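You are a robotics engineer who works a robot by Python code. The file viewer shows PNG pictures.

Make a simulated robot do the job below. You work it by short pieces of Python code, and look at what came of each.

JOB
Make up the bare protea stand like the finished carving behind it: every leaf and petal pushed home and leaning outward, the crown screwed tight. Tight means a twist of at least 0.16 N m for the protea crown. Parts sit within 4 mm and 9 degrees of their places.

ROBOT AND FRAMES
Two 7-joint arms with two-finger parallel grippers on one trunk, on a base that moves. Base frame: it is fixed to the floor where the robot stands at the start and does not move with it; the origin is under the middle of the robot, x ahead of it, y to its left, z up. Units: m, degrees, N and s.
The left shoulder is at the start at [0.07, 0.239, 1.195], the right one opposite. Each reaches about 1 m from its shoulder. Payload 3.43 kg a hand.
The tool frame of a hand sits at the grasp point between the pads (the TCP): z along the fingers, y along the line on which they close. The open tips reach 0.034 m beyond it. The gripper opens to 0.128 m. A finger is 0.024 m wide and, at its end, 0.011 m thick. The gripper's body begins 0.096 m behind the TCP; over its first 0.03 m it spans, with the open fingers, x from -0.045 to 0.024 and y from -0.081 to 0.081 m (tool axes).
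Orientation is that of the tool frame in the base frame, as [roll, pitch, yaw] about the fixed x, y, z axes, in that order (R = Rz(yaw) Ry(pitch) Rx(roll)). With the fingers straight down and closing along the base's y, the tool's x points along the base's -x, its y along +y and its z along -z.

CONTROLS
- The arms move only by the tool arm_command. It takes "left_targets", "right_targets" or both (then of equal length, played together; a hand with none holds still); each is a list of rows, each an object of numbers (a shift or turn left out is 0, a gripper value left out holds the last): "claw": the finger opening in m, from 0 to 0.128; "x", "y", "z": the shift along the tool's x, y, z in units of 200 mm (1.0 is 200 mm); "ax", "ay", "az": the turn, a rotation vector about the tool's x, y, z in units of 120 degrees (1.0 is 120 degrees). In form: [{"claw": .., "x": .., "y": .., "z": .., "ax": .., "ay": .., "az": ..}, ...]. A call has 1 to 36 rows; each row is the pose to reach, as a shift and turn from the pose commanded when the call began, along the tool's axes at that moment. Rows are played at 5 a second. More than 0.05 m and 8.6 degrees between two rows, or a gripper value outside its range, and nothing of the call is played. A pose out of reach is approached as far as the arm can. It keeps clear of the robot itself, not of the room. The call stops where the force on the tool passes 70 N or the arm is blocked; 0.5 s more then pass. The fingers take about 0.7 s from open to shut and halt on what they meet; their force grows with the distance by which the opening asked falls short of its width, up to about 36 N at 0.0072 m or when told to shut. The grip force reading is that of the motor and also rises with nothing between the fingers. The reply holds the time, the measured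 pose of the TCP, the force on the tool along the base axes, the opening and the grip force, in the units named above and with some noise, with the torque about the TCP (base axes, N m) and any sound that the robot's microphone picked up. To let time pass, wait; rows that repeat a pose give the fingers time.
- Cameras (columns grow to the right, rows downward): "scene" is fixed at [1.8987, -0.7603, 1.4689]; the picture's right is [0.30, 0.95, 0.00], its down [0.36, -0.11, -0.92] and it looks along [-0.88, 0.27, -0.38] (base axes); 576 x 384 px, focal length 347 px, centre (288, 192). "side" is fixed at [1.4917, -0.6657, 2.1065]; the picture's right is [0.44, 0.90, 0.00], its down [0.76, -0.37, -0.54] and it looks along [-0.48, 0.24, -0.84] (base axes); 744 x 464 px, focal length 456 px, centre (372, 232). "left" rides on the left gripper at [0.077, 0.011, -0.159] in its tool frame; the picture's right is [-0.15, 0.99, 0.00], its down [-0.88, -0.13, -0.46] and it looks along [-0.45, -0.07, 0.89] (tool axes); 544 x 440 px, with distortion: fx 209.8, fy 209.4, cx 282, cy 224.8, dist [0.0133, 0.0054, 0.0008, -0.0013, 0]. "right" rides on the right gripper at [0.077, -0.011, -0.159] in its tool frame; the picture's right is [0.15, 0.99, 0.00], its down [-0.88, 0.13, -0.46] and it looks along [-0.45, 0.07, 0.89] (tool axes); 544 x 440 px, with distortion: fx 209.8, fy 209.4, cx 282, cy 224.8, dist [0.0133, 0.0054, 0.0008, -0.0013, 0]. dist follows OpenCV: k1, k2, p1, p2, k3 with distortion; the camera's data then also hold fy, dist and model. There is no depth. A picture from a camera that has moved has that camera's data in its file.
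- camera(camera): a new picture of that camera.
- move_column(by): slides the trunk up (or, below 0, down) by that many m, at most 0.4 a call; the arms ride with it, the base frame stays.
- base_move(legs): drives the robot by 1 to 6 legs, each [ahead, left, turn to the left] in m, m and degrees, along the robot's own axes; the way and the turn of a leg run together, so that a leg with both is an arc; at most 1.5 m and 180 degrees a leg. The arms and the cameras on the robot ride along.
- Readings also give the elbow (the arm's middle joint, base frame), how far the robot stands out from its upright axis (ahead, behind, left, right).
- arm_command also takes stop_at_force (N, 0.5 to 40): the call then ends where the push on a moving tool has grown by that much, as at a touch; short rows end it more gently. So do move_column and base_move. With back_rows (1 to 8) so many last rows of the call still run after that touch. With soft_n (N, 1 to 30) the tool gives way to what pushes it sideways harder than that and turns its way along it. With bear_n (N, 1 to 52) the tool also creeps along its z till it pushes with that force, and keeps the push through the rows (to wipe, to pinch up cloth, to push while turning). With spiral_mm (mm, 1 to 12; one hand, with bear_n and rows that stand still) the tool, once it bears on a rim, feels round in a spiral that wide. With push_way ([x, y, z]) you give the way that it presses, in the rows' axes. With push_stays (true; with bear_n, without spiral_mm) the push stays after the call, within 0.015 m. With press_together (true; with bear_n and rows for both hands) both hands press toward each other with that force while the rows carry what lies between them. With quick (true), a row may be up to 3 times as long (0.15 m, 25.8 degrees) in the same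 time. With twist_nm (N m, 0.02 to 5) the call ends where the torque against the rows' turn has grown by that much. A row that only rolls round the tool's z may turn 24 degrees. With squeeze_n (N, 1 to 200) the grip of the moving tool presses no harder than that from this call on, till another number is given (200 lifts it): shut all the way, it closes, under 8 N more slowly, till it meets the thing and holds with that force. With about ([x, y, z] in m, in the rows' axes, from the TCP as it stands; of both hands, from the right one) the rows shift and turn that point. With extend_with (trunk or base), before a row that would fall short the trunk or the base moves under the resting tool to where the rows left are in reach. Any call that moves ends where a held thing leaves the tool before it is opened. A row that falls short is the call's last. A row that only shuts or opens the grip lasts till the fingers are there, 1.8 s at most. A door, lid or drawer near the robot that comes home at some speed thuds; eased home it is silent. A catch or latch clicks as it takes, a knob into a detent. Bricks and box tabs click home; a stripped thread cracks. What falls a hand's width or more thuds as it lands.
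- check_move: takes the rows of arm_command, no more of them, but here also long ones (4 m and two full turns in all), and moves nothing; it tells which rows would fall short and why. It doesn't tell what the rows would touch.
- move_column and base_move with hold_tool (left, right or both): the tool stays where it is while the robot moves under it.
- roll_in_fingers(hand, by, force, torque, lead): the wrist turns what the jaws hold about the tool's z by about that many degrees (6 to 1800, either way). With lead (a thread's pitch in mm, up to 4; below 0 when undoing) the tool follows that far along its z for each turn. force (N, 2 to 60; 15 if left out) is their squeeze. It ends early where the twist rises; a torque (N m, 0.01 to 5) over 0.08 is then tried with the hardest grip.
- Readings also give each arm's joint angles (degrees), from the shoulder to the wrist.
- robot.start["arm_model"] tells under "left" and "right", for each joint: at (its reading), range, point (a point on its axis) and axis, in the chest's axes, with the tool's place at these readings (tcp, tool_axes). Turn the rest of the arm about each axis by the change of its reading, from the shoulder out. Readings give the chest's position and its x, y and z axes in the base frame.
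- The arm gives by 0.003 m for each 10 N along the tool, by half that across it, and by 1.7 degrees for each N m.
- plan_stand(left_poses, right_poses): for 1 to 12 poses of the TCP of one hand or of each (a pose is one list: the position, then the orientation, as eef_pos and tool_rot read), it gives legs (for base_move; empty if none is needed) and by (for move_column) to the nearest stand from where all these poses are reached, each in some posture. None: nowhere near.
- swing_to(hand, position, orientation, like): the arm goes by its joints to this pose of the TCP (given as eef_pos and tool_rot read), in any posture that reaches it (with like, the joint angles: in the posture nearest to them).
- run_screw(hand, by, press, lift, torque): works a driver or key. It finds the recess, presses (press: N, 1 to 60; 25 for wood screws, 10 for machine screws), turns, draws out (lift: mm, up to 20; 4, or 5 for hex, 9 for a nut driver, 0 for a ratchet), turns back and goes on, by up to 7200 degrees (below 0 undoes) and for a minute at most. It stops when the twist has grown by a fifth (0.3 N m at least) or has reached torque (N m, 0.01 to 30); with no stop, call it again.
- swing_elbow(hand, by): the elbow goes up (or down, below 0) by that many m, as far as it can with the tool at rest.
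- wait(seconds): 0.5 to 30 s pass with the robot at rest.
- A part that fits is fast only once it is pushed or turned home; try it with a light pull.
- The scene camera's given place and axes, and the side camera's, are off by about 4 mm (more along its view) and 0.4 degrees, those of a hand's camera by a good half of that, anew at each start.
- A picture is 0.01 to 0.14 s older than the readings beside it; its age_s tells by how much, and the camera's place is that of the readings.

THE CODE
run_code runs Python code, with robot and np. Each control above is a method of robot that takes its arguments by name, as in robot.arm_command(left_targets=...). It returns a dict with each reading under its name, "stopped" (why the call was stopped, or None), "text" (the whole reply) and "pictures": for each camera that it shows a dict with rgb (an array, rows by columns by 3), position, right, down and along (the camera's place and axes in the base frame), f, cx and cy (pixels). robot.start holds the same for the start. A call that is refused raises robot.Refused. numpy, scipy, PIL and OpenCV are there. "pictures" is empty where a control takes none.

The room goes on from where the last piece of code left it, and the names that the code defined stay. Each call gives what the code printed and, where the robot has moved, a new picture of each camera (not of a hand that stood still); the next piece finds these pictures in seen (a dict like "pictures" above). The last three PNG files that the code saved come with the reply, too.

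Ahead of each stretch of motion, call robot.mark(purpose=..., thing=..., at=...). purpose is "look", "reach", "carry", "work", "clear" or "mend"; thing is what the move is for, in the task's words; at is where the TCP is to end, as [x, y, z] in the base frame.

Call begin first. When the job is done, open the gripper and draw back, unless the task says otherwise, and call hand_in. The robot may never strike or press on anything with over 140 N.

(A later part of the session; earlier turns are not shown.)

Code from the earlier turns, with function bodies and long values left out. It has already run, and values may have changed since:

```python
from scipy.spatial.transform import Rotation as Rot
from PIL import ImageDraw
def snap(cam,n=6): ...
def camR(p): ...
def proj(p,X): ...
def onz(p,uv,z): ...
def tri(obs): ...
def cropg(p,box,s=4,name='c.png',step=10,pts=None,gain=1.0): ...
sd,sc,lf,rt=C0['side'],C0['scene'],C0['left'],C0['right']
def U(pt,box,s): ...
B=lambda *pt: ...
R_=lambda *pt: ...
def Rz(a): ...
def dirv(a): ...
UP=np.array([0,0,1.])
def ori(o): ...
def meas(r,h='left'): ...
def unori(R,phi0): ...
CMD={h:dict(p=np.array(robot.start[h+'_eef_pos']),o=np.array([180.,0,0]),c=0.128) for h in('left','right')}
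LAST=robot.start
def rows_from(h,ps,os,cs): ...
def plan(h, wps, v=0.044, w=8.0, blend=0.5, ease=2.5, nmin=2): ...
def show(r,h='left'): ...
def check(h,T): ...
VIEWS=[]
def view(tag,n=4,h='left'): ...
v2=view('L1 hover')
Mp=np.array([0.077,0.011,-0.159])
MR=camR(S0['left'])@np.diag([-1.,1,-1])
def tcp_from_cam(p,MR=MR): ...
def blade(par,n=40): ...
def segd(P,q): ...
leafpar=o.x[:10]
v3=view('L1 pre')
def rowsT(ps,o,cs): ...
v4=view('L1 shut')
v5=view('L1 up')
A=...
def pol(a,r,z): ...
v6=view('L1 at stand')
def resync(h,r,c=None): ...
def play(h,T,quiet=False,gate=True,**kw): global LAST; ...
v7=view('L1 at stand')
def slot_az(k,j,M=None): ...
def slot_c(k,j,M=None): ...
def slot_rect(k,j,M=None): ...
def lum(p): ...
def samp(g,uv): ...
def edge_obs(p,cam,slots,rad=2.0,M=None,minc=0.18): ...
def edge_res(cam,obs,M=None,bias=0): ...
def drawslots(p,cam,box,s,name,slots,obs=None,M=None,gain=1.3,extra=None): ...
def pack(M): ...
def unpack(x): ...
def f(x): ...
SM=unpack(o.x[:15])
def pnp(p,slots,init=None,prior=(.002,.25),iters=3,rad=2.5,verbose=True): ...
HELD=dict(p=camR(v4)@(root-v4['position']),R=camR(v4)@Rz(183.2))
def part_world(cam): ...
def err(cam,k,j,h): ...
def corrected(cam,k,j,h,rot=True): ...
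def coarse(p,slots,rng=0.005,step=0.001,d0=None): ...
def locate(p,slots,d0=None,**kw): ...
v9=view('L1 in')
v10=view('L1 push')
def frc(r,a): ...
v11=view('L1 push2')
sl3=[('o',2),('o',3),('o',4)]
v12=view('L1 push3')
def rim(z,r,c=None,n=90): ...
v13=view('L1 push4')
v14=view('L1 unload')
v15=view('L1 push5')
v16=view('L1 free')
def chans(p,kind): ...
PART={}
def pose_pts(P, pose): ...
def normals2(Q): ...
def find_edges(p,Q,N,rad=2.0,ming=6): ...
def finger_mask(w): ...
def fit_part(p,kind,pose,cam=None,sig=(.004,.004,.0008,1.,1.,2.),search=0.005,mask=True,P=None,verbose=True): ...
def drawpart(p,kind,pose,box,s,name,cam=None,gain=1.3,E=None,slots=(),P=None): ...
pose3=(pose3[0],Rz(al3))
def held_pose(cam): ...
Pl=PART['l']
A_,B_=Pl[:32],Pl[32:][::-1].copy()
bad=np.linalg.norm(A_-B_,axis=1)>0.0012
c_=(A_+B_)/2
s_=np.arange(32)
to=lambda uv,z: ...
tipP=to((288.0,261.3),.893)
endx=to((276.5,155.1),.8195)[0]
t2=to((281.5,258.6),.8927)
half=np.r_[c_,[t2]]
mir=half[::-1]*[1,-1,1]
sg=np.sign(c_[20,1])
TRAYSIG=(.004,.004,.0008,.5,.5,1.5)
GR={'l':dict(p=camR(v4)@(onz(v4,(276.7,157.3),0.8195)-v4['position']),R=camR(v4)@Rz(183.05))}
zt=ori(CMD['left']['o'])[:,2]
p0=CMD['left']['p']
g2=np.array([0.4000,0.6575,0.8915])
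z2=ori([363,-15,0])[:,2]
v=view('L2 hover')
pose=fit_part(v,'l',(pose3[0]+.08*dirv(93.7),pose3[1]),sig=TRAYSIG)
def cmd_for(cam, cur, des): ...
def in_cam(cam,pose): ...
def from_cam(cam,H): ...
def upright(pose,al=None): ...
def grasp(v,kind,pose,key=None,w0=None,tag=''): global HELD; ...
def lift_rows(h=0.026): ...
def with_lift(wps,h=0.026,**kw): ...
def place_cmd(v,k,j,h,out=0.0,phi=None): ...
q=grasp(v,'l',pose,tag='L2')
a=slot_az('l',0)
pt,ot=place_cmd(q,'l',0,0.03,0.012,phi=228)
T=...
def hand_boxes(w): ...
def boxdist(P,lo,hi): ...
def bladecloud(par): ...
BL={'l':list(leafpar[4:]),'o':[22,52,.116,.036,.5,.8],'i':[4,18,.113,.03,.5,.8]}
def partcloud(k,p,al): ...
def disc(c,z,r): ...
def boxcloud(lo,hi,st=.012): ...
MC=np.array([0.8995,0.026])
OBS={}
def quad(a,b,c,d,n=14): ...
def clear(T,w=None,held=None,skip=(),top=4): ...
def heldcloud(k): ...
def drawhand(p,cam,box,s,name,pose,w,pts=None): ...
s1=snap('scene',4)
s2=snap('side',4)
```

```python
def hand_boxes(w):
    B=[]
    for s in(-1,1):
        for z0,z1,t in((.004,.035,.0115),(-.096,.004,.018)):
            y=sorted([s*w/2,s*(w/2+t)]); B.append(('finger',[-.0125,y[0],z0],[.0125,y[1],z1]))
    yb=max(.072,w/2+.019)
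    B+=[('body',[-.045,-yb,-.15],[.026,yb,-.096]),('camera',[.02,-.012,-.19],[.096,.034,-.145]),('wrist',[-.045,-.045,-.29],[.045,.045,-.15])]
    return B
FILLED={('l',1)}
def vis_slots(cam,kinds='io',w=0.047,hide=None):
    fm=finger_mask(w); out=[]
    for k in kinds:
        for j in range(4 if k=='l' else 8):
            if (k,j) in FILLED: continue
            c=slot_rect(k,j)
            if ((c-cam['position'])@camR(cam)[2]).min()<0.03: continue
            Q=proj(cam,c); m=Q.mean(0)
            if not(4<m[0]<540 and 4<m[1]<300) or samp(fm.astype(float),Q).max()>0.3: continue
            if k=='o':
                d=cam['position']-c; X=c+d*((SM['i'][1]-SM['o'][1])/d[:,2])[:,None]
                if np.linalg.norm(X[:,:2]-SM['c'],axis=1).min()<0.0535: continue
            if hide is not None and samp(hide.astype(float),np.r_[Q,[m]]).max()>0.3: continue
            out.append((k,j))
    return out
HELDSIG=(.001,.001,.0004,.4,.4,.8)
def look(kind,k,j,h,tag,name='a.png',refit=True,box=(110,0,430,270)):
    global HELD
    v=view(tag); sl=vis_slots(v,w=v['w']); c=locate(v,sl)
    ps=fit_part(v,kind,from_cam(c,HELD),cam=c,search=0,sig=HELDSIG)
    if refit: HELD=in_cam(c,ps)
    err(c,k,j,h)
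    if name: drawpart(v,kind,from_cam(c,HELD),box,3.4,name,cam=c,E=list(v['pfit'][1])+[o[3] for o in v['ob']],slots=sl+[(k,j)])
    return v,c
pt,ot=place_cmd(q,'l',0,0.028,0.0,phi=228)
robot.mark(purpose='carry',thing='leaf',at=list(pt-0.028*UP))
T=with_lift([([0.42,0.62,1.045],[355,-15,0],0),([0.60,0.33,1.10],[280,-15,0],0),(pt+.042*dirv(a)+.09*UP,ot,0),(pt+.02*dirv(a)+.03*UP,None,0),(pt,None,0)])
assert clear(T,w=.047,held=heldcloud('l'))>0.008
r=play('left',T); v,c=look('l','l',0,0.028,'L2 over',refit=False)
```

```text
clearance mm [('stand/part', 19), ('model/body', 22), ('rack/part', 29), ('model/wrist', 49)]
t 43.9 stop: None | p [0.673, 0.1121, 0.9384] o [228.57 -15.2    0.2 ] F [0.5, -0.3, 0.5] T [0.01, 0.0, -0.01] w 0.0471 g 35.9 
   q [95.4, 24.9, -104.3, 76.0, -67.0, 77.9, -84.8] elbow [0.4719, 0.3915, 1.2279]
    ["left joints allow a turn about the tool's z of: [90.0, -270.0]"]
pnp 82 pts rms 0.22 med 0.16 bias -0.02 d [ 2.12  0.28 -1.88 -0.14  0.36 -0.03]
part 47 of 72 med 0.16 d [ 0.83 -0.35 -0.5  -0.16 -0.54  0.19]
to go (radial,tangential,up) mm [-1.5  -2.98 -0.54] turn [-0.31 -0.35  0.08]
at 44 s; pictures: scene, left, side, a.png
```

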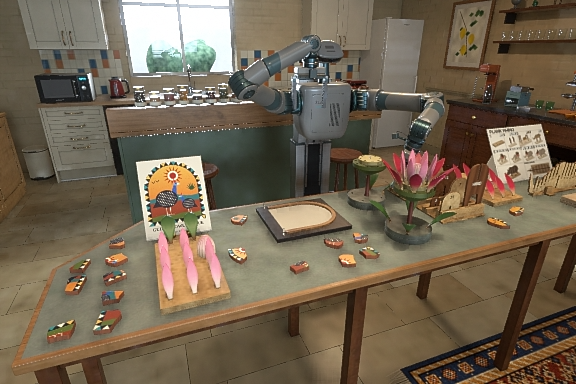

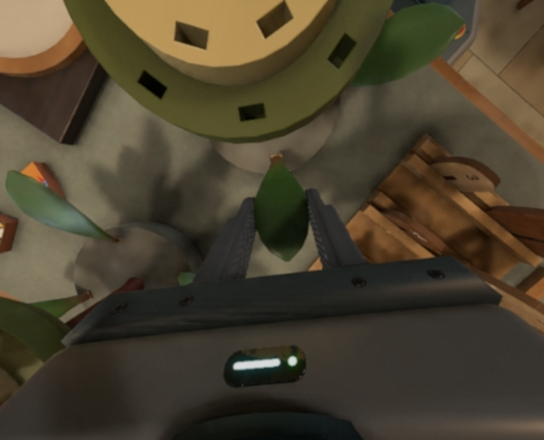

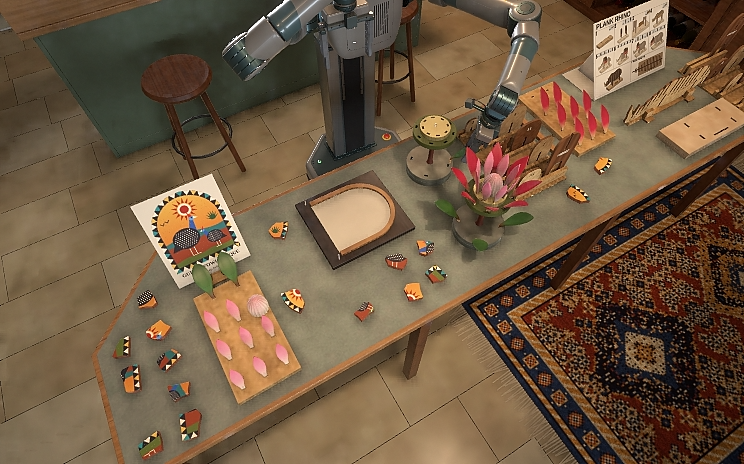

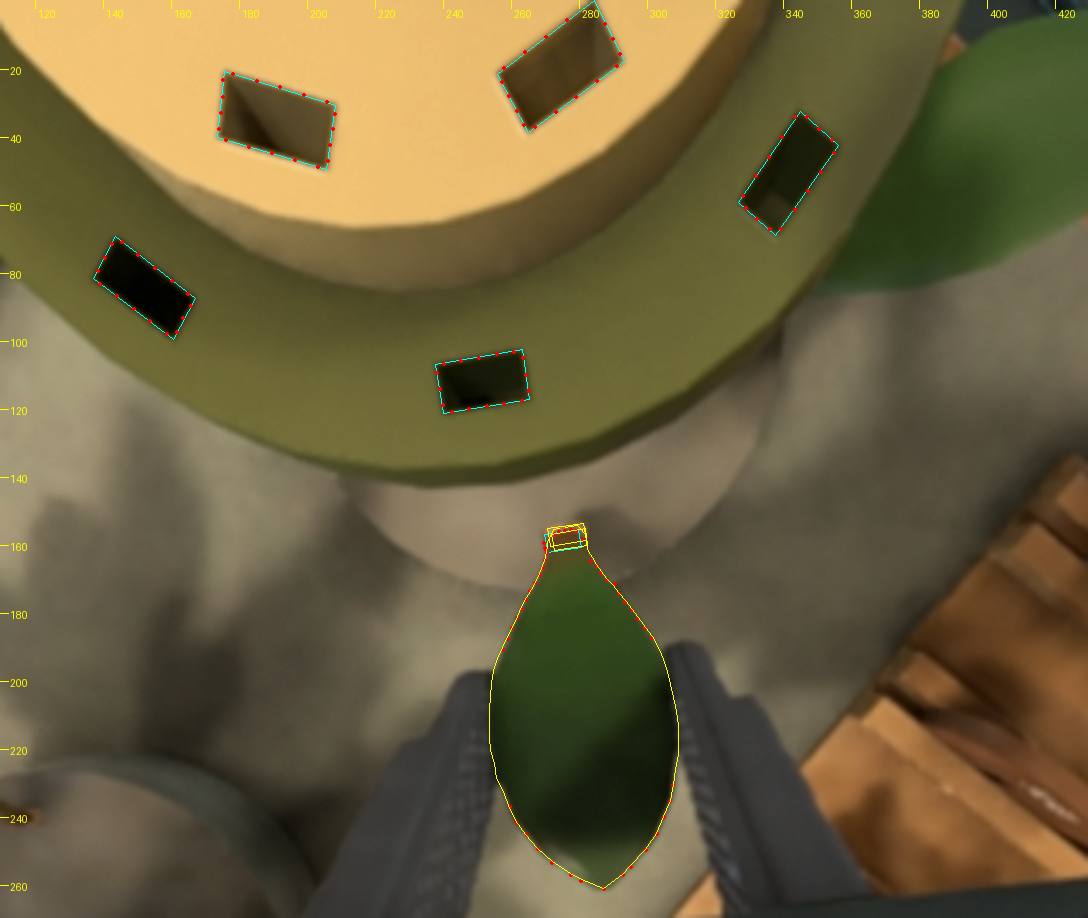

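```python
def shift_cmd(c,k,j,h):
    p,R=from_cam(c,HELD); return CMD['left']['p']+slot_c(k,j)+h*UP-p
def errv(c,k,j,h=0):
    p,R=from_cam(c,HELD); return Rz(slot_az(k,j)).T@(slot_c(k,j)+h*UP-p)
def align(kind,k,j,c,tag,h=0.019,tol=0.0009,rot=True):
    for it in range(3):
        if it==0 and rot: pt,ot=cmd_for(c,from_cam(c,HELD),(slot_c(k,j)+h*UP,Rz(slot_az(k,j))))
        else: pt,ot=shift_cmd(c,k,j,h),CMD['left']['o']
        p0=CMD['left']['p']; mid=np.r_[pt[:2],(p0[2]+pt[2])/2]
        r=play('left',np.array([np.r_[mid,ot,0],np.r_[pt,ot,0]]),quiet=True); v,c=look(kind,k,j,h,tag,name=None,refit=False)
        if np.linalg.norm(errv(c,k,j)[:2])<(2.0*tol if it==0 else 2.5*tol): break
    return v,c
def enter(kind,k,j,c,tag,h1=0.005):
    a=slot_az(k,j); e=errv(c,k,j); h0=-e[2]; top=shift_cmd(c,k,j,h0); o=CMD['left']['o']; n=int(np.ceil((h0-h1)/.004))
    r=play('left',rowsT([top-.001*UP]+[top-(h0-h1)*(i+1)/n*UP for i in range(n)],o,[0]*(n+1)),stop_at_force=3.5,quiet=True); print('enter:',r['stopped'],end=' '); frc(r,a)
    v,c=look(kind,k,j,0,tag,name=None,refit=False); return r,v,c
def push(kind,k,j,c,tag,extra=0.008,lean=0.25,name='a.png',fmax=13):
    a=slot_az(k,j); e=errv(c,k,j); h0=-e[2]; top=CMD['left']['p']+0.6*e[1]*dirv(a+90); o=CMD['left']['o']; tot=h0+extra; n=int(np.ceil(tot/.003))
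    ds=[tot*(i+1)/n for i in range(n)]+[tot]*2
    r=play('left',rowsT([top-d*UP-lean*max(0,d-h0+.002)*dirv(a) for d in ds],o,[0]*len(ds)),stop_at_force=fmax,quiet=True); print('push:',r['stopped'],'w',r['left_grip_width'],end=' '); frc(r,a)
    extra_=[l for l in r['text'].split('\n') if not l.startswith(('time','left','right_','trunk','robot x','stands','chest'))]
    if extra_: print(extra_)
    v,c=look(kind,k,j,0,tag,name=name,refit=False); return r,v,c
robot.mark(purpose='work',thing='leaf',at=list(pt-0.028*UP))
v,c=align('l','l',0,c,'L2')
r,v,c=enter('l','l',0,c,'L2')
if -errv(c,'l',0)[2]<0.009: r,v,c=push('l','l',0,c,'L2')
```

```text
pnp 83 pts rms 0.24 med 0.16 bias 0.01 d [ 1.88  0.47 -0.47 -0.12  0.33 -0.02]
part 51 of 72 med 0.16 d [ 0.75 -0.08 -0.48  0.05 -0.4   0.11]
to go (radial,tangential,up) mm [ 0.3  -0.46  0.07] turn [ 0.04 -0.17  0.09]
enter: None F(rad,tan,up) [-0.3  1.4  1.1] T [ 0.14  0.06 -0.14]
pnp 47 pts rms 0.22 med 0.14 bias -0.14 d [ 0.73 -1.93 -1.82 -0.06  0.23  0.02]
part 50 of 72 med 0.17 d [-0.34 -0.29  0.59 -0.08  0.26  0.24]
to go (radial,tangential,up) mm [-0.32  0.44 -5.25] turn [-0.18 -0.2   0.27]
push: stopped in row 6 (left hand): the force on the tool changed by as much as was asked; the commanded pose now lies on the row's line, as far along as the tool got w 0.0473 F(rad,tan,up) [1.5 2.1 0.4] T [ 0.11 -0.11 -0.06]
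["stopped in row 6 (left hand): the force on the tool changed by as much as was asked; the commanded pose now lies on the row's line, as far along as the tool got"]
pnp 40 pts rms 0.13 med 0.1 bias -0.24 d [ 0.96  0.35 -1.44 -0.11 -0.1   0.08]
part 52 of 72 med 0.23 d [-2.08 -0.15  2.58 -0.04  1.7   0.05]
to go (radial,tangential,up) mm [-2.27  1.64  1.79] turn [-0.13  0.31  0.35]
at 48 s; pictures: scene, left, side, a.png
```

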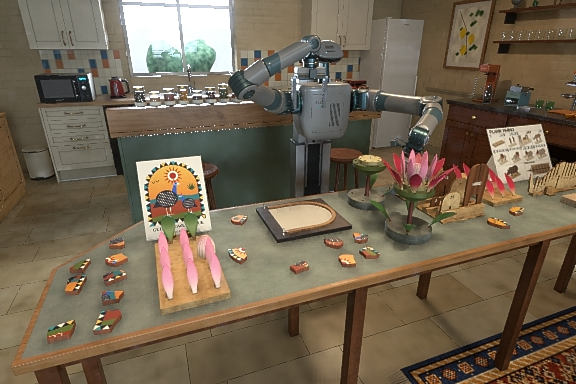

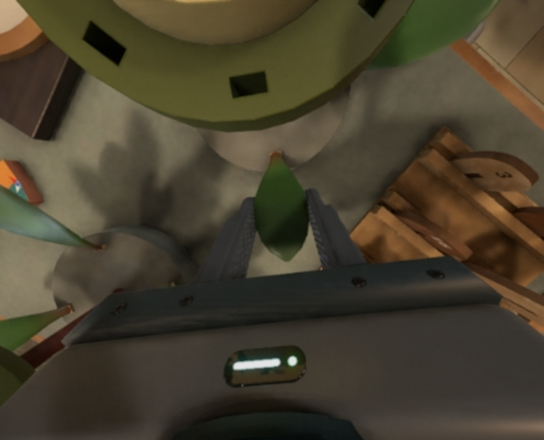

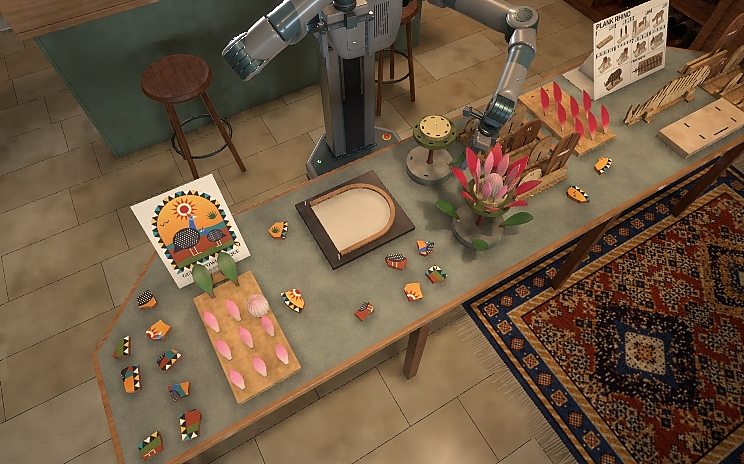

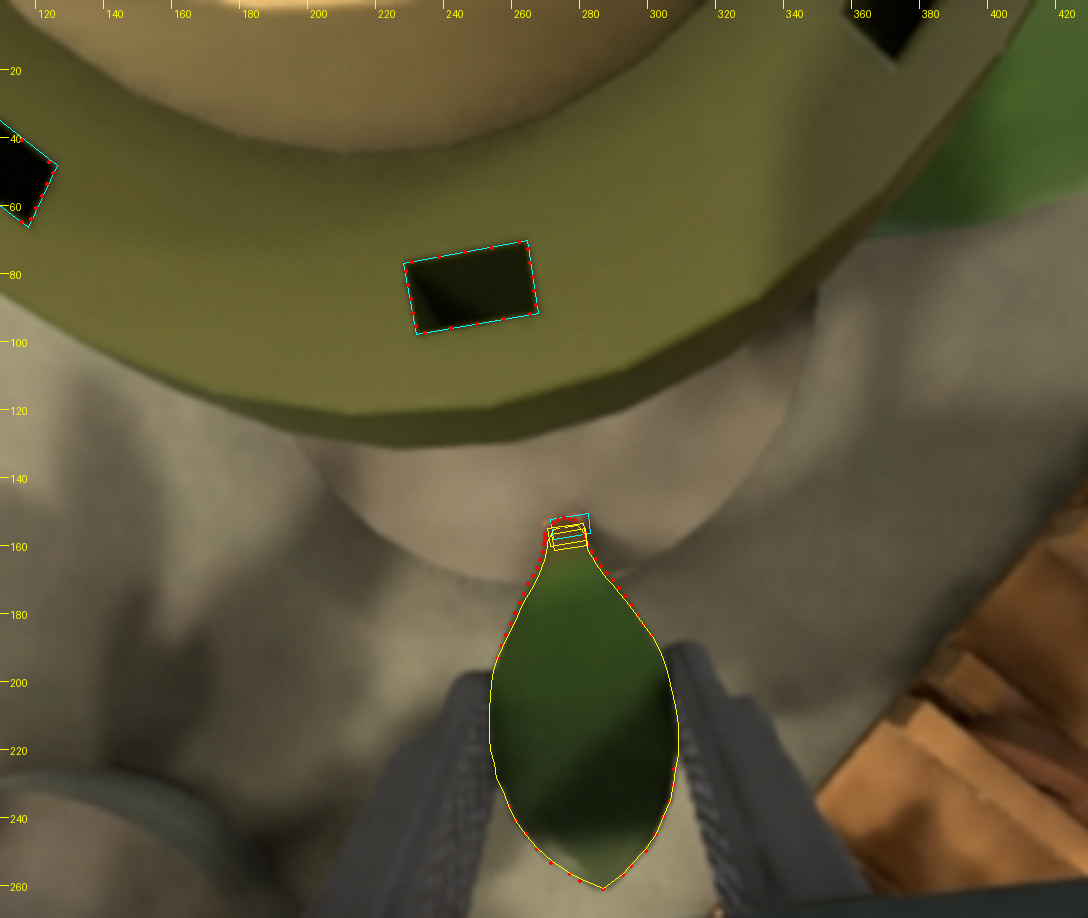

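```python
H2=HELD
def seat(v,kind,k,j,H,sl=None):
    c=locate(v,sl or vis_slots(v,w=v['w']),verbose=False)
    ps=fit_part(v,kind,(slot_c(k,j),Rz(slot_az(k,j))),cam=c,search=0,sig=(.001,.001,.004,1,1,1.5),verbose=False)
    Rs=Rz(slot_az(k,j)); print(v['tag'],'seat',(Rs.T@(ps[0]-slot_c(k,j))*1e3).round(2),np.degrees(Rot.from_matrix(Rs.T@ps[1]).as_rotvec()).round(2),'widest',(Rs.T@(ps[0]+ps[1]@[.055,0,.062]-slot_c(k,j))*1e3).round(1),v['pfit'][2].round(2))
for q_ in (v10,v11,v12,v13,v14,v15,v16): seat(q_,'l','l',1,None,sl3)
for q_ in VIEWS[-2:]: seat(q_,'l','l',0,None,[('o',0),('o',1),('o',2)])
print(LAST['left_eef_pos'],CMD['left'])
```

```text
L1 push seat [-0.87 -0.12  4.73] [-0.46  1.72  0.74] widest [56.   1.1 65. ] 0.2
L1 push2 seat [-1.   -0.35  0.43] [-0.48  1.29  0.57] widest [55.4  0.7 61.2] 0.24
L1 push3 seat [-0.65 -0.63 -0.88] [-0.95  0.87  0.31] widest [55.3  0.7 60.3] 0.21
L1 push4 seat [-0.72 -0.37 -0.37] [-0.34  1.85  1.07] widest [56.2  1.  59.8] 0.25
L1 unload seat [-0.95 -0.27  2.39] [-0.17  1.43  0.48] widest [55.6  0.4 63. ] 0.17
L1 push5 seat [-1.01 -0.39 -0.28] [-0.36  1.49  0.93] widest [55.6  0.9 60.3] 0.19
L1 free seat [-0.63 -0.82 -0.75] [ 0.08  0.53 -0.12] widest [54.9 -1.  60.7] 0.16
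L2 seat [-0.08 -0.71  6.12] [ 0.06  0.51 -0.07] widest [55.5 -0.9 67.6] 0.17
L2 seat [-0.78 -0.66  1.41] [ 0.19  1.92 -0.56] widest [56.3 -1.4 61.5] 0.2
[0.677, 0.1095, 0.9078] {'p': array([0.677 , 0.1095, 0.9078]), 'o': array([228.148 , -14.8001,   0.3911]), 'c': np.float64(0.0)}
at 48 s; pictures: none, as the robot has not moved
```

```python
pt=CMD['left']['p'].copy(); o_=CMD['left']['o']; dn=-UP-0.55*dirv(a)+0.1*dirv(a+90)
r=play('left',rowsT([pt+d*dn for d in(.002,.004,.006,.007,.007,.007)],o_,[0]*6),stop_at_force=18); frc(r,a)
v=view('L2 push2'); seat(v,'l','l',0,None,[('o',0),('o',1),('o',2)])
```

```text
t 49.3 stop: None | p [0.6763, 0.1092, 0.9066] o [228.25 -15.     0.39] F [3.5, 7.9, 12.9] T [0.12, 0.14, -0.16] w 0.0473 g 34.7 
   q [92.7, 23.8, -104.5, 74.3, -68.8, 76.3, -85.7] elbow [0.4758, 0.3834, 1.2057]
    ["left joints allow a turn about the tool's z of: [90.0, -270.0]"]
F(rad,tan,up) [ 8.2  2.6 12.9] T [ 0.18  0.   -0.16]
L2 push2 seat [-1.01 -0.56  0.9 ] [ 0.3   2.72 -0.35] widest [56.9 -1.2 60.2] 0.19
at 49 s; pictures: scene, side
```

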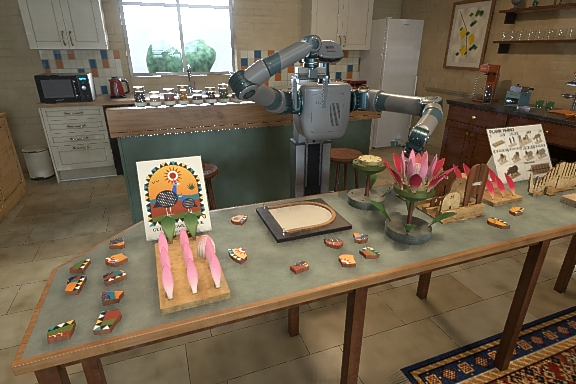

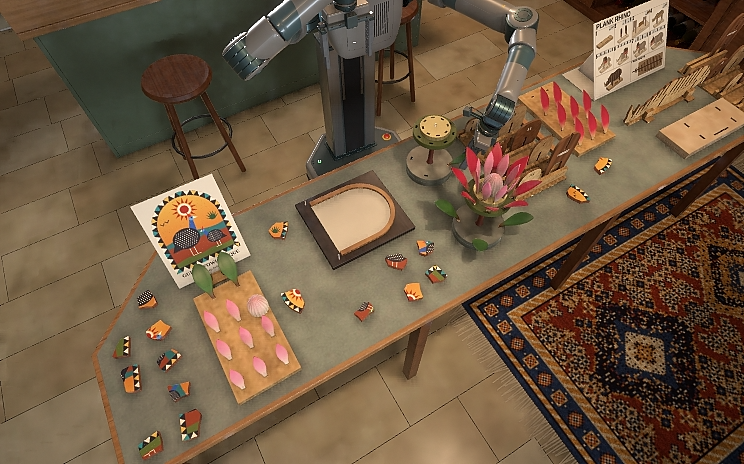

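```python
robot.mark(purpose='clear',thing='leaf',at=list(pol(a,.17,1.06)))
r=play('left',rowsT([pt+.004*dn,pt+.001*dn,pt],o_,[0.045,0.062,0.062]))
v=view('L2 free',8); seat(v,'l','l',0,None,[('o',0),('o',1),('o',2)])
cropg(v,(230,130,330,270),6,'a.png',step=10,gain=1.6); cropg(v16,(230,130,330,270),6,'b.png',step=10,gain=1.6)
```

```text
t 50.4 stop: None | p [0.6761, 0.1073, 0.9063] o [228.25 -15.     0.39] F [0.4, -0.3, -0.1] T [0.02, 0.0, 0.0] w 0.0625 g 0.1 
   q [92.7, 23.9, -104.5, 74.4, -68.9, 76.4, -85.6] elbow [0.4758, 0.3834, 1.2057]
    ["left joints allow a turn about the tool's z of: [80.0, -280.0]"]
L2 free seat [-0.85 -0.17 -2.  ] [-0.07  0.11 -0.01] widest [54.3 -0.1 59.9] 0.17
at 50 s; pictures: scene, left, side, a.png, b.png
```

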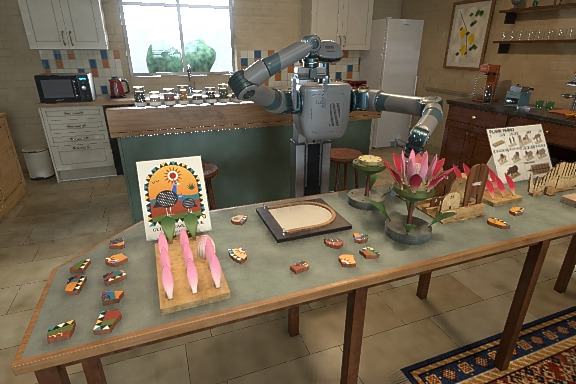

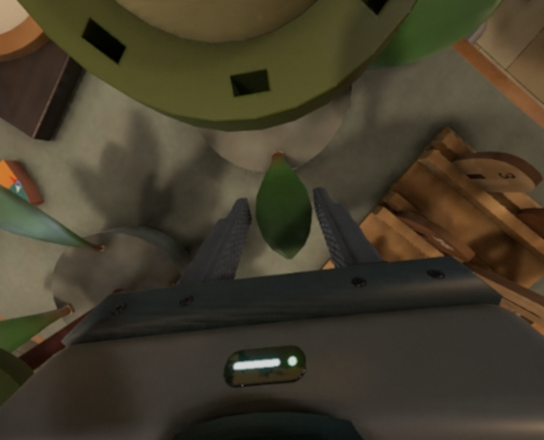

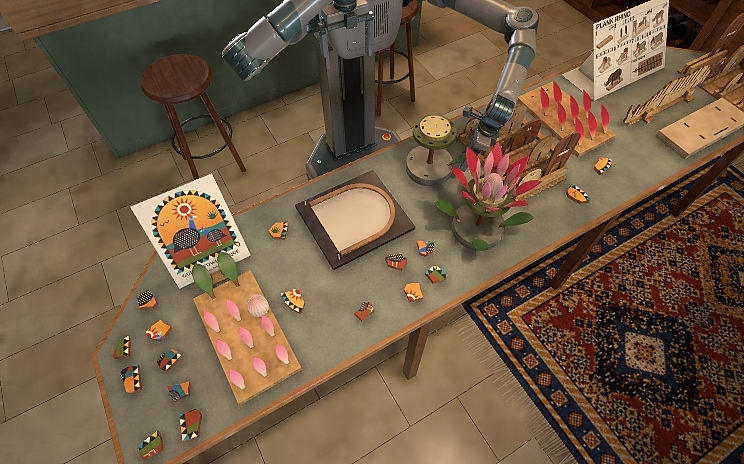

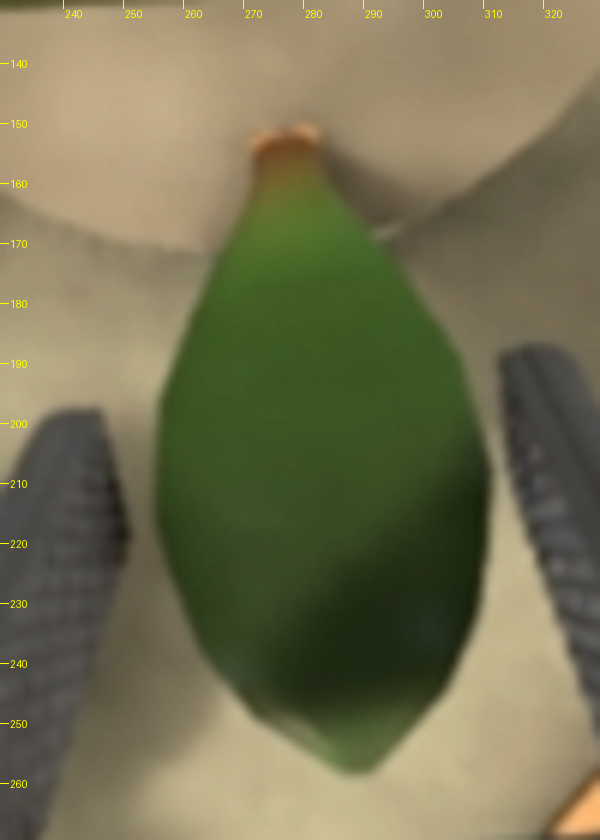

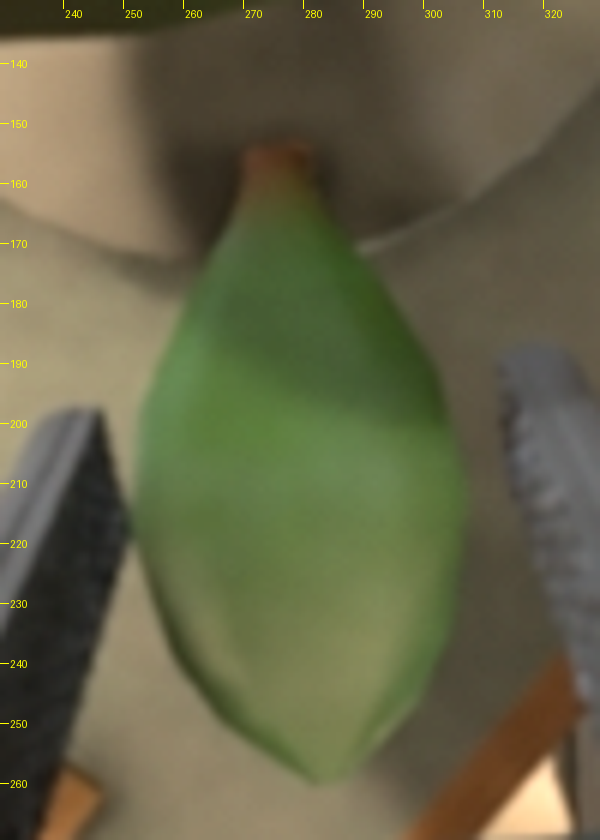

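```python
FILLED.add(('l',0)); OBS['l0']=partcloud('l',slot_c('l',0),slot_az('l',0))
resync('left',LAST); p0=CMD['left']['p']
clear(rowsT([p0+d*UP for d in np.linspace(0,.14,15)],CMD['left']['o'],[.062]*15))
r=robot.move_column(by=0.14); LAST=r; show(r); print(r['right_eef_pos'],r['chest position'])
resync('left',r); resync('right',r)
TL=plan('left',[([0.66,0.13,1.14],[250,-15,0],0.062),([0.44,-0.04,1.19],[371,-15,0],0.06)])
pr=np.array([0.27,-0.52,1.33]); n=len(TL); u=(1-np.cos(np.pi*np.clip(np.arange(1,n+1)/16,0,1)))/2
TR=np.array([np.r_[CMD['right']['p']*(1-s)+pr*s,CMD['right']['o']*(1-s)+np.array([150,0,0])*s,0.128] for s in u])
clear(TL); print(len(TL),robot.check_move(left_targets=rows_from('left',TL[:,:3],TL[:,3:6],TL[:,6]),right_targets=rows_from('right',TR[:,:3],TR[:,3:6],TR[:,6]))['text'])
```

```text
clearance mm [('l0/finger', 5), ('model/body', 17), ('stand/finger', 36), ('model/wrist', 43)]
t 52.8 stop: None | p [0.6776, 0.1093, 1.0451] o [228.25 -15.     0.39] F [-0.4, -0.6, -0.4] T [0.0, -0.02, -0.01] w 0.0625 g 0.0 
   q [92.8, 23.8, -104.7, 74.5, -68.7, 76.1, -85.6] elbow [0.4758, 0.387, 1.3438]
[0.3925, -0.2061, 1.3871] [0.0051, -0.0011, 1.335]
clearance mm [('stand/finger', 45), ('model/body', 48), ('model/finger', 63), ('model/wrist', 108)]
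21 right hand would fall short: row 11, 12, 13, 14, 15, 16, 17, 18, 19, 20, 21 (row 11: joint 1, 6 at its end (1 is at the shoulder); short by 0.016 m and 1.0 degrees; another posture of the arm reaches the last pose; with extend_with the robot looks for a place from which the rows are in reach)
at 53 s; pictures: scene, right, left, side
```

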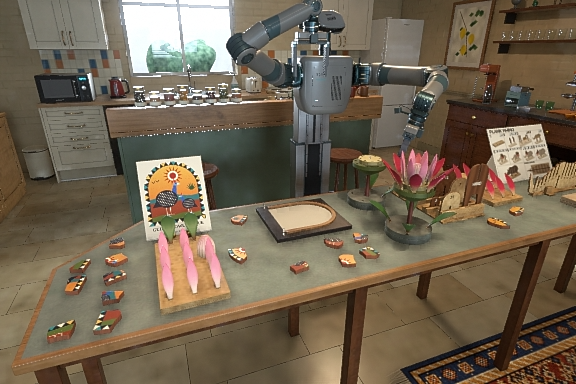

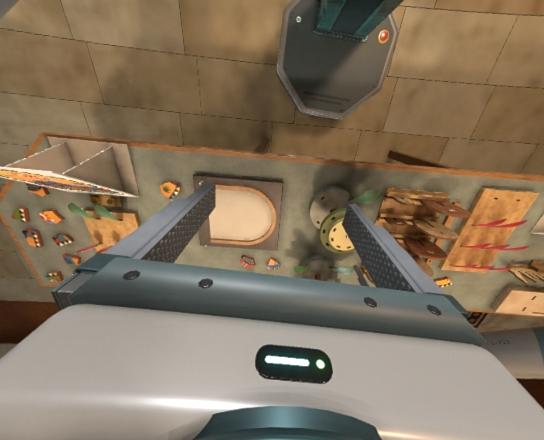

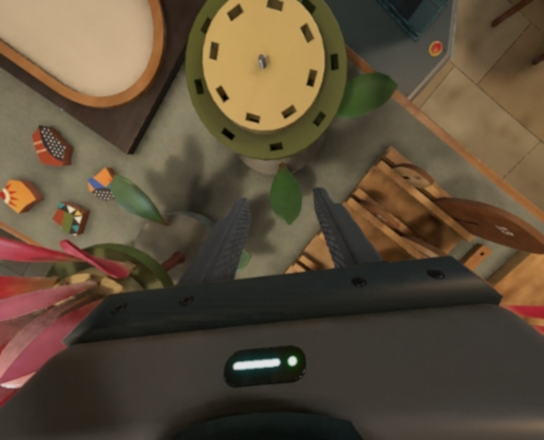

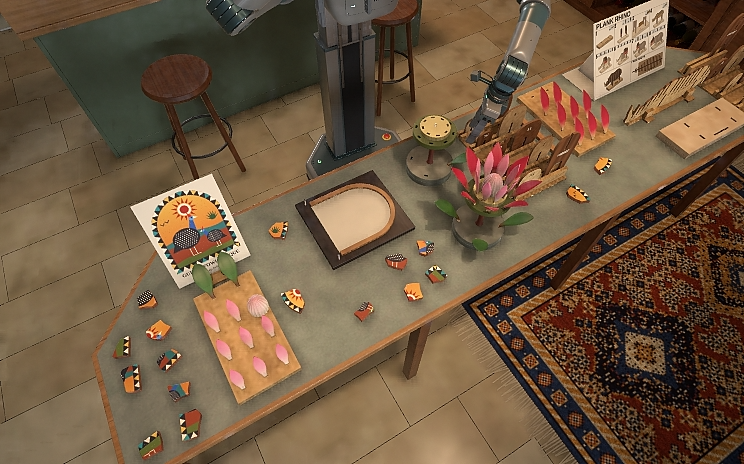

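```python
vtop=view('top',8); ctop=locate(vtop,vis_slots(vtop,w=.062))
cropg(vtop,(235,35,295,90),14,'a.png',step=5,gain=1.2,pts=proj(ctop,np.array([np.r_[SM['c'],z] for z in(1.018,1.023,1.028,1.033)])))
for pr,yaw in (([0.33,-0.55,1.24],150),([0.36,-0.58,1.28],160),([0.36,-0.58,1.24],180)):
    pr=np.array(pr); TR=np.array([np.r_[CMD['right']['p']*(1-s)+pr*s,CMD['right']['o']*(1-s)+np.array([yaw,0,0])*s,0.128] for s in u])
    print(pr,robot.check_move(left_targets=rows_from('left',TL[:,:3],TL[:,3:6],TL[:,6]),right_targets=rows_from('right',TR[:,:3],TR[:,3:6],TR[:,6]))['text'])
```

```text
pnp 108 pts rms 0.17 med 0.12 bias -0.15 d [ 0.66 -0.69 -0.49 -0.26  0.37 -0.1 ]
[ 0.33 -0.55  1.24] every row is in reach
[ 0.36 -0.58  1.28] right hand would fall short: row 12, 13, 14, 15, 16, 17, 18, 19, 20, 21 (row 12: joint 1, 6 at its end (1 is at the shoulder); short by 0.009 m and 0.0 degrees; another posture of the arm reaches the last pose; with extend_with the robot looks for a place from which the rows are in reach)
[ 0.36 -0.58  1.24] every row is in reach
at 53 s; pictures: scene, side, a.png
```

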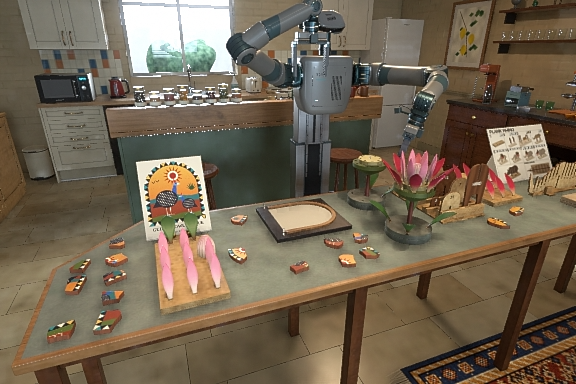

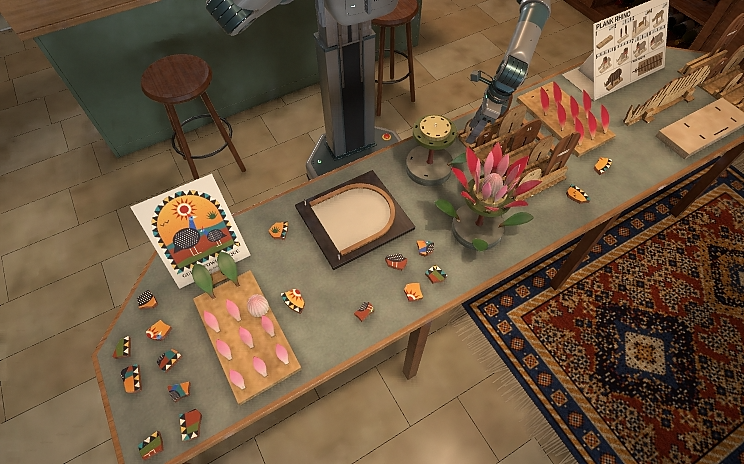

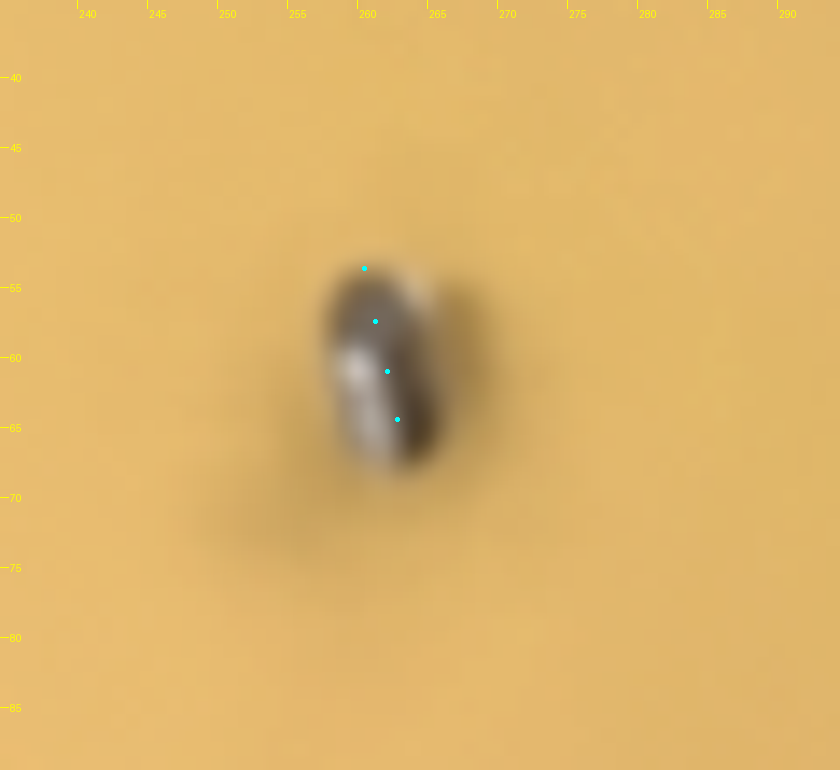

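```python
robot.mark(purpose='reach',thing='leaf',at=[0.695,-0.771,0.895])
pr=np.array([0.33,-0.55,1.24]); TR=np.array([np.r_[CMD['right']['p']*(1-s)+pr*s,CMD['right']['o']*(1-s)+np.array([150,0,0])*s,0.128] for s in u])
r=robot.arm_command(left_targets=rows_from('left',TL[:,:3],TL[:,3:6],TL[:,6]),right_targets=rows_from('right',TR[:,:3],TR[:,3:6],TR[:,6])); LAST=r
CMD['left']=dict(p=TL[-1,:3],o=TL[-1,3:6],c=.06); CMD['right']=dict(p=TR[-1,:3],o=TR[-1,3:6],c=.128); show(r); show(r,'right')
if not r['stopped']:
    r=robot.base_move(legs=[[0.05,-0.62,0],[0.25,-0.09,-8]]); LAST=r; print(r['text'])
```

```text
t 58.2 stop: None | p [0.4389, -0.0406, 1.1913] o [371.07 -15.4    0.2 ] F [0.7, -0.4, 0.2] T [0.0, 0.02, -0.02] w 0.0606 g 0.2 
   q [127.9, 4.2, -111.1, 123.6, -79.0, 64.6, 122.9] elbow [0.4157, 0.24, 1.5924]
    ["left joints allow a turn about the tool's z of: [290.0, -50.0]", "right joints allow a turn about the tool's z of: [290.0, -50.0]"]
t 58.2 stop: None | p [0.3277, -0.5489, 1.2408] o [150.1  -0.1   0. ] F [0.2, -0.1, 0.7] T [-0.01, -0.01, -0.03] w 0.1282 g 0.0 
   q [105.6, 97.5, -77.5, 124.1, -75.2, 113.9, -120.7] elbow [0.0441, -0.6653, 1.3364]
    ["left joints allow a turn about the tool's z of: [290.0, -50.0]", "right joints allow a turn about the tool's z of: [290.0, -50.0]"]
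time: 64.5
left_eef_pos: [0.7283, -0.8138, 1.1904]
left_tool_rot: [179.8, -15.4, 3.3]
left_force: [1.2, 0.1, 0.9]
left_wrist_torque: [0.0, -0.02, -0.01]
left_grip_width: 0.0606
left_grasp_force: 0.1
left_joint angles: [128.0, 4.2, -111.1, 123.6, -79.1, 64.6, 123.0]
left_elbow: [0.7468, -0.5323, 1.5921]
right_eef_pos: [0.5506, -1.302, 1.2436]
right_tool_rot: [179.9, 0.0, 142.5]
right_force: [0.1, -0.6, 0.5]
right_wrist_torque: [0.01, -0.02, -0.03]
right_grip_width: 0.1282
right_grasp_force: 0.1
right_joint angles: [105.6, 97.5, -77.4, 124.1, -75.2, 114.0, -120.7]
right_elbow: [0.2532, -1.3845, 1.3351]
trunk travel left (down, up): [-0.815, 0.125]
robot x, y, heading: [0.2978, -0.7154, -7.9]
stands out: [0.499, 0.299, 0.321, 0.742]
chest position: [0.3026, -0.718, 1.3339]
chest axes: [[0.9909, -0.1349, -0.002], [0.1349, 0.9909, 0.002], [0.0017, -0.0023, 1.0]]
at 64 s; pictures: scene, right, left, side
```

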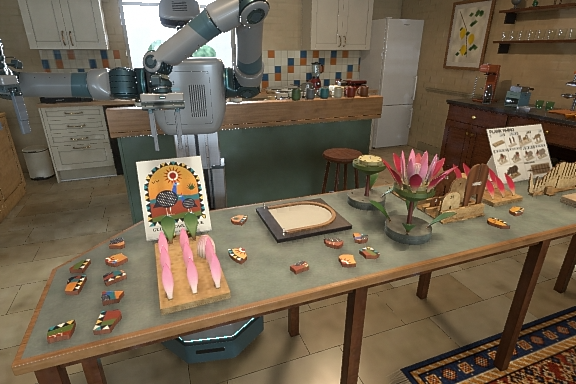

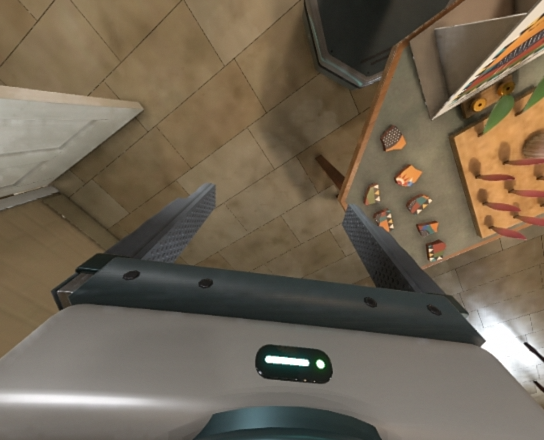

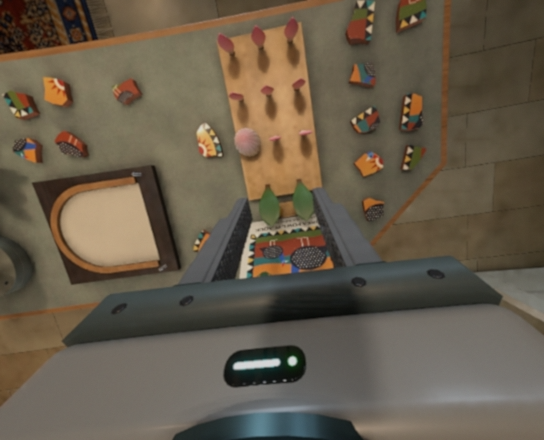

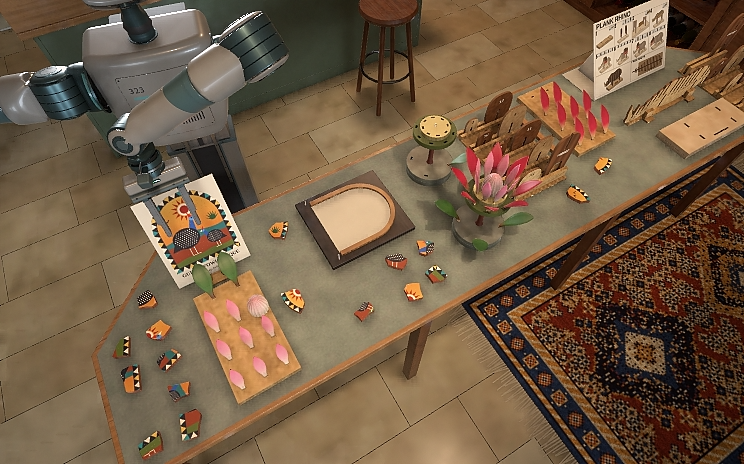

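```python
resync('left',LAST); CMD['left']['o']=np.array([363.2,-15.1,0.0]); resync('right',LAST)
vR=view('R far',8); rR=snap('right',8)
cropg(vR,(200,10,340,290),4.5,'a.png',step=10,gain=1.4)
cropg(rR,(420,0,544,260),4.5,'b.png',step=10,gain=1.2)
for p0 in ([0.7535,-0.767,0.8215],[0.760,-0.846,0.8215]):
    ps=fit_part(vR,'l',(np.array(p0),Rz(184.5)),sig=TRAYSIG,search=.008); print(ps[0])
```

```text
part 67 of 72 med 0.14 d [-2.37  0.38 -0.23 -0.04 -0.58  0.1 ]
[ 0.7559 -0.7672  0.8213]
part 53 of 72 med 0.11 d [-2.54  0.43  0.08 -0.06 -0.51  1.23]
[ 0.7626 -0.8462  0.8216]
at 64 s; pictures: a.png, b.png
```

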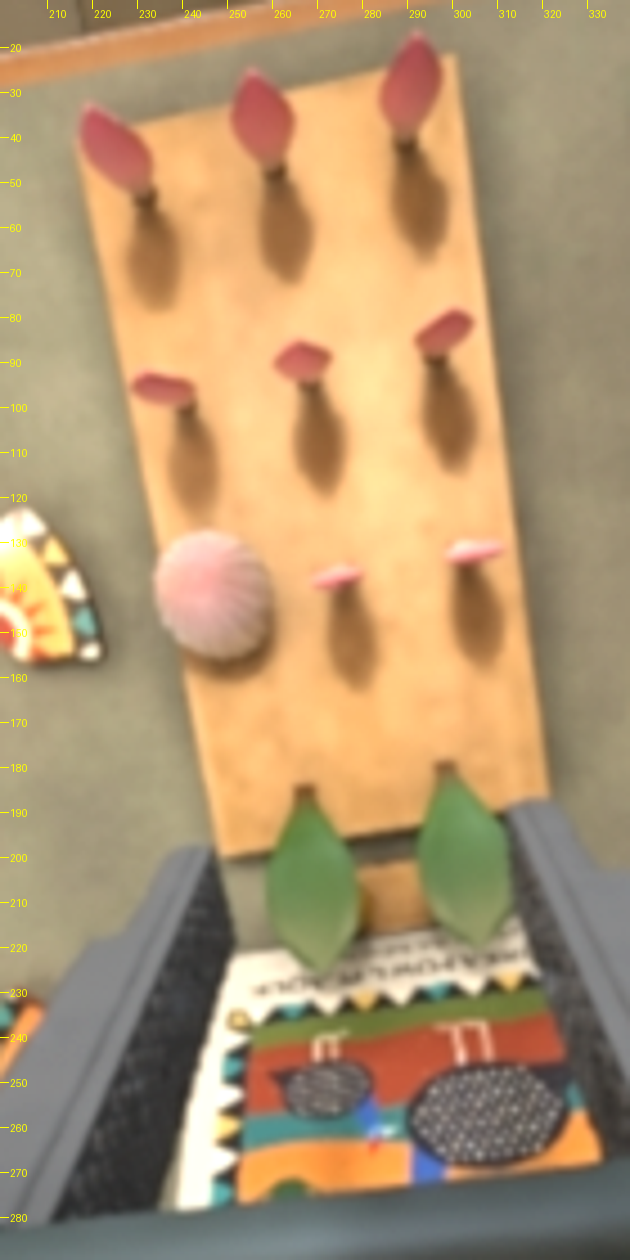

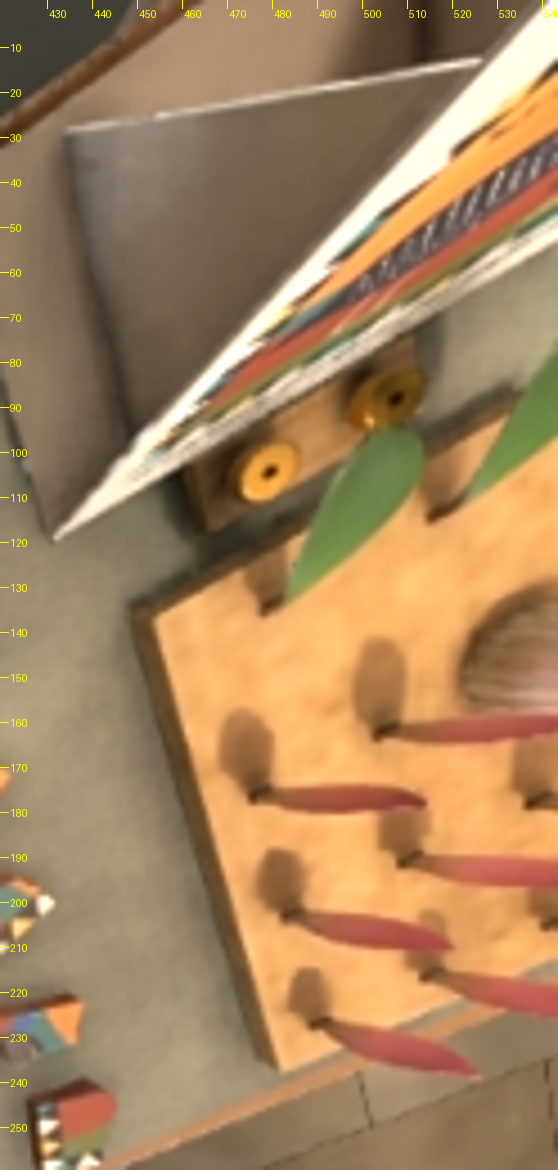

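```python
VR=lambda *pt:(vR,U(pt,(200,10),4.5)); RR=lambda *pt:(rR,U(pt,(420,0),4.5))
print('nuts',tri([RR(269,471),R_(452,222)]),tri([RR(396,398),R_(615,232)]))
cb1=tri([VR(232,953),A(494,106),B(668,245)]); cb2=tri([RR(53,540),(sd,(179,288.5)),B(12,360)]); print('card foot',cb1,cb2)
print('tray corners',tri([VR(222,858),A(490,210),R_(850,330)]),tri([VR(457,56),A(412,1143),B(152,1042),RR(282,1070)]),tri([RR(155,620),A(92,412),B(97,385),R_(330,303)]))
for nm,o_ in {'r00':[VR(466,560),RR(258,795),A(265,643)],'r10':[VR(437,353),RR(292,914),A(350,839)],'r20':[VR(406,143),RR(320,1022),A(442,1043),B(252,942)],'r21':[VR(276,172),RR(428,974),A(598,957),B(499,885)],'r11':[VR(313,380),RR(408,860),A(503,755)],'r01':[RR(385,732),A(413,567)],'r22':[VR(146,199),A(748,866),B(728,832)],
 't00':[RR(427,803),A(175,492),B(162,262)],'t10':[RR(455,947),A(263,694),B(180,410)],'t20':[VR(418,33),RR(480,1077),A(353,905),B(205,582)],'t21':[VR(253,68),A(520,815),B(462,545)],'t22':[VR(88,103),A(683,727),B(700,478)],'crown':[VR(203,592),A(527,425),B(607,300)]}.items(): print(nm,tri(o_))
OBS['card']=quad([.528,-.944,1.073],[.516,-.706,1.073],cb1[0],cb2[0],22)
for nm,p0 in (('RA',[0.7559,-0.7672,0.8213]),('RB',[0.7626,-0.8462,0.8216])):
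    pt,ot=cmd_for(vR,from_cam(vR,GR['l']),(np.array(p0),Rz(184.8))); print(pt,ot)
    clear(rowsT([pt,pt-.06*ori(ot)[:,2],pt+.1*UP],ot,[.06]*3))
```

```text
nuts (array([ 0.6866, -0.8451,  0.8227]), [array([-0.8, -1. ]), array([0.1, 1. ])]) (array([ 0.683 , -0.7889,  0.8228]), [array([-0.9, -1.2]), array([0. , 1.1])])
Traceback (most recent call last):
  File "code49", line 4, in <module>
    cb1=tri([VR(232,953),A(494,106),B(668,245)]); cb2=tri([RR(53,540),(sd,(179,288.5)),B(12,360)]); print('card foot',cb1,cb2)
                         ~^^^^^^^^^
TypeError: 'numpy.ndarray' object is not callable
at 64 s; pictures: none, as the robot has not moved
```

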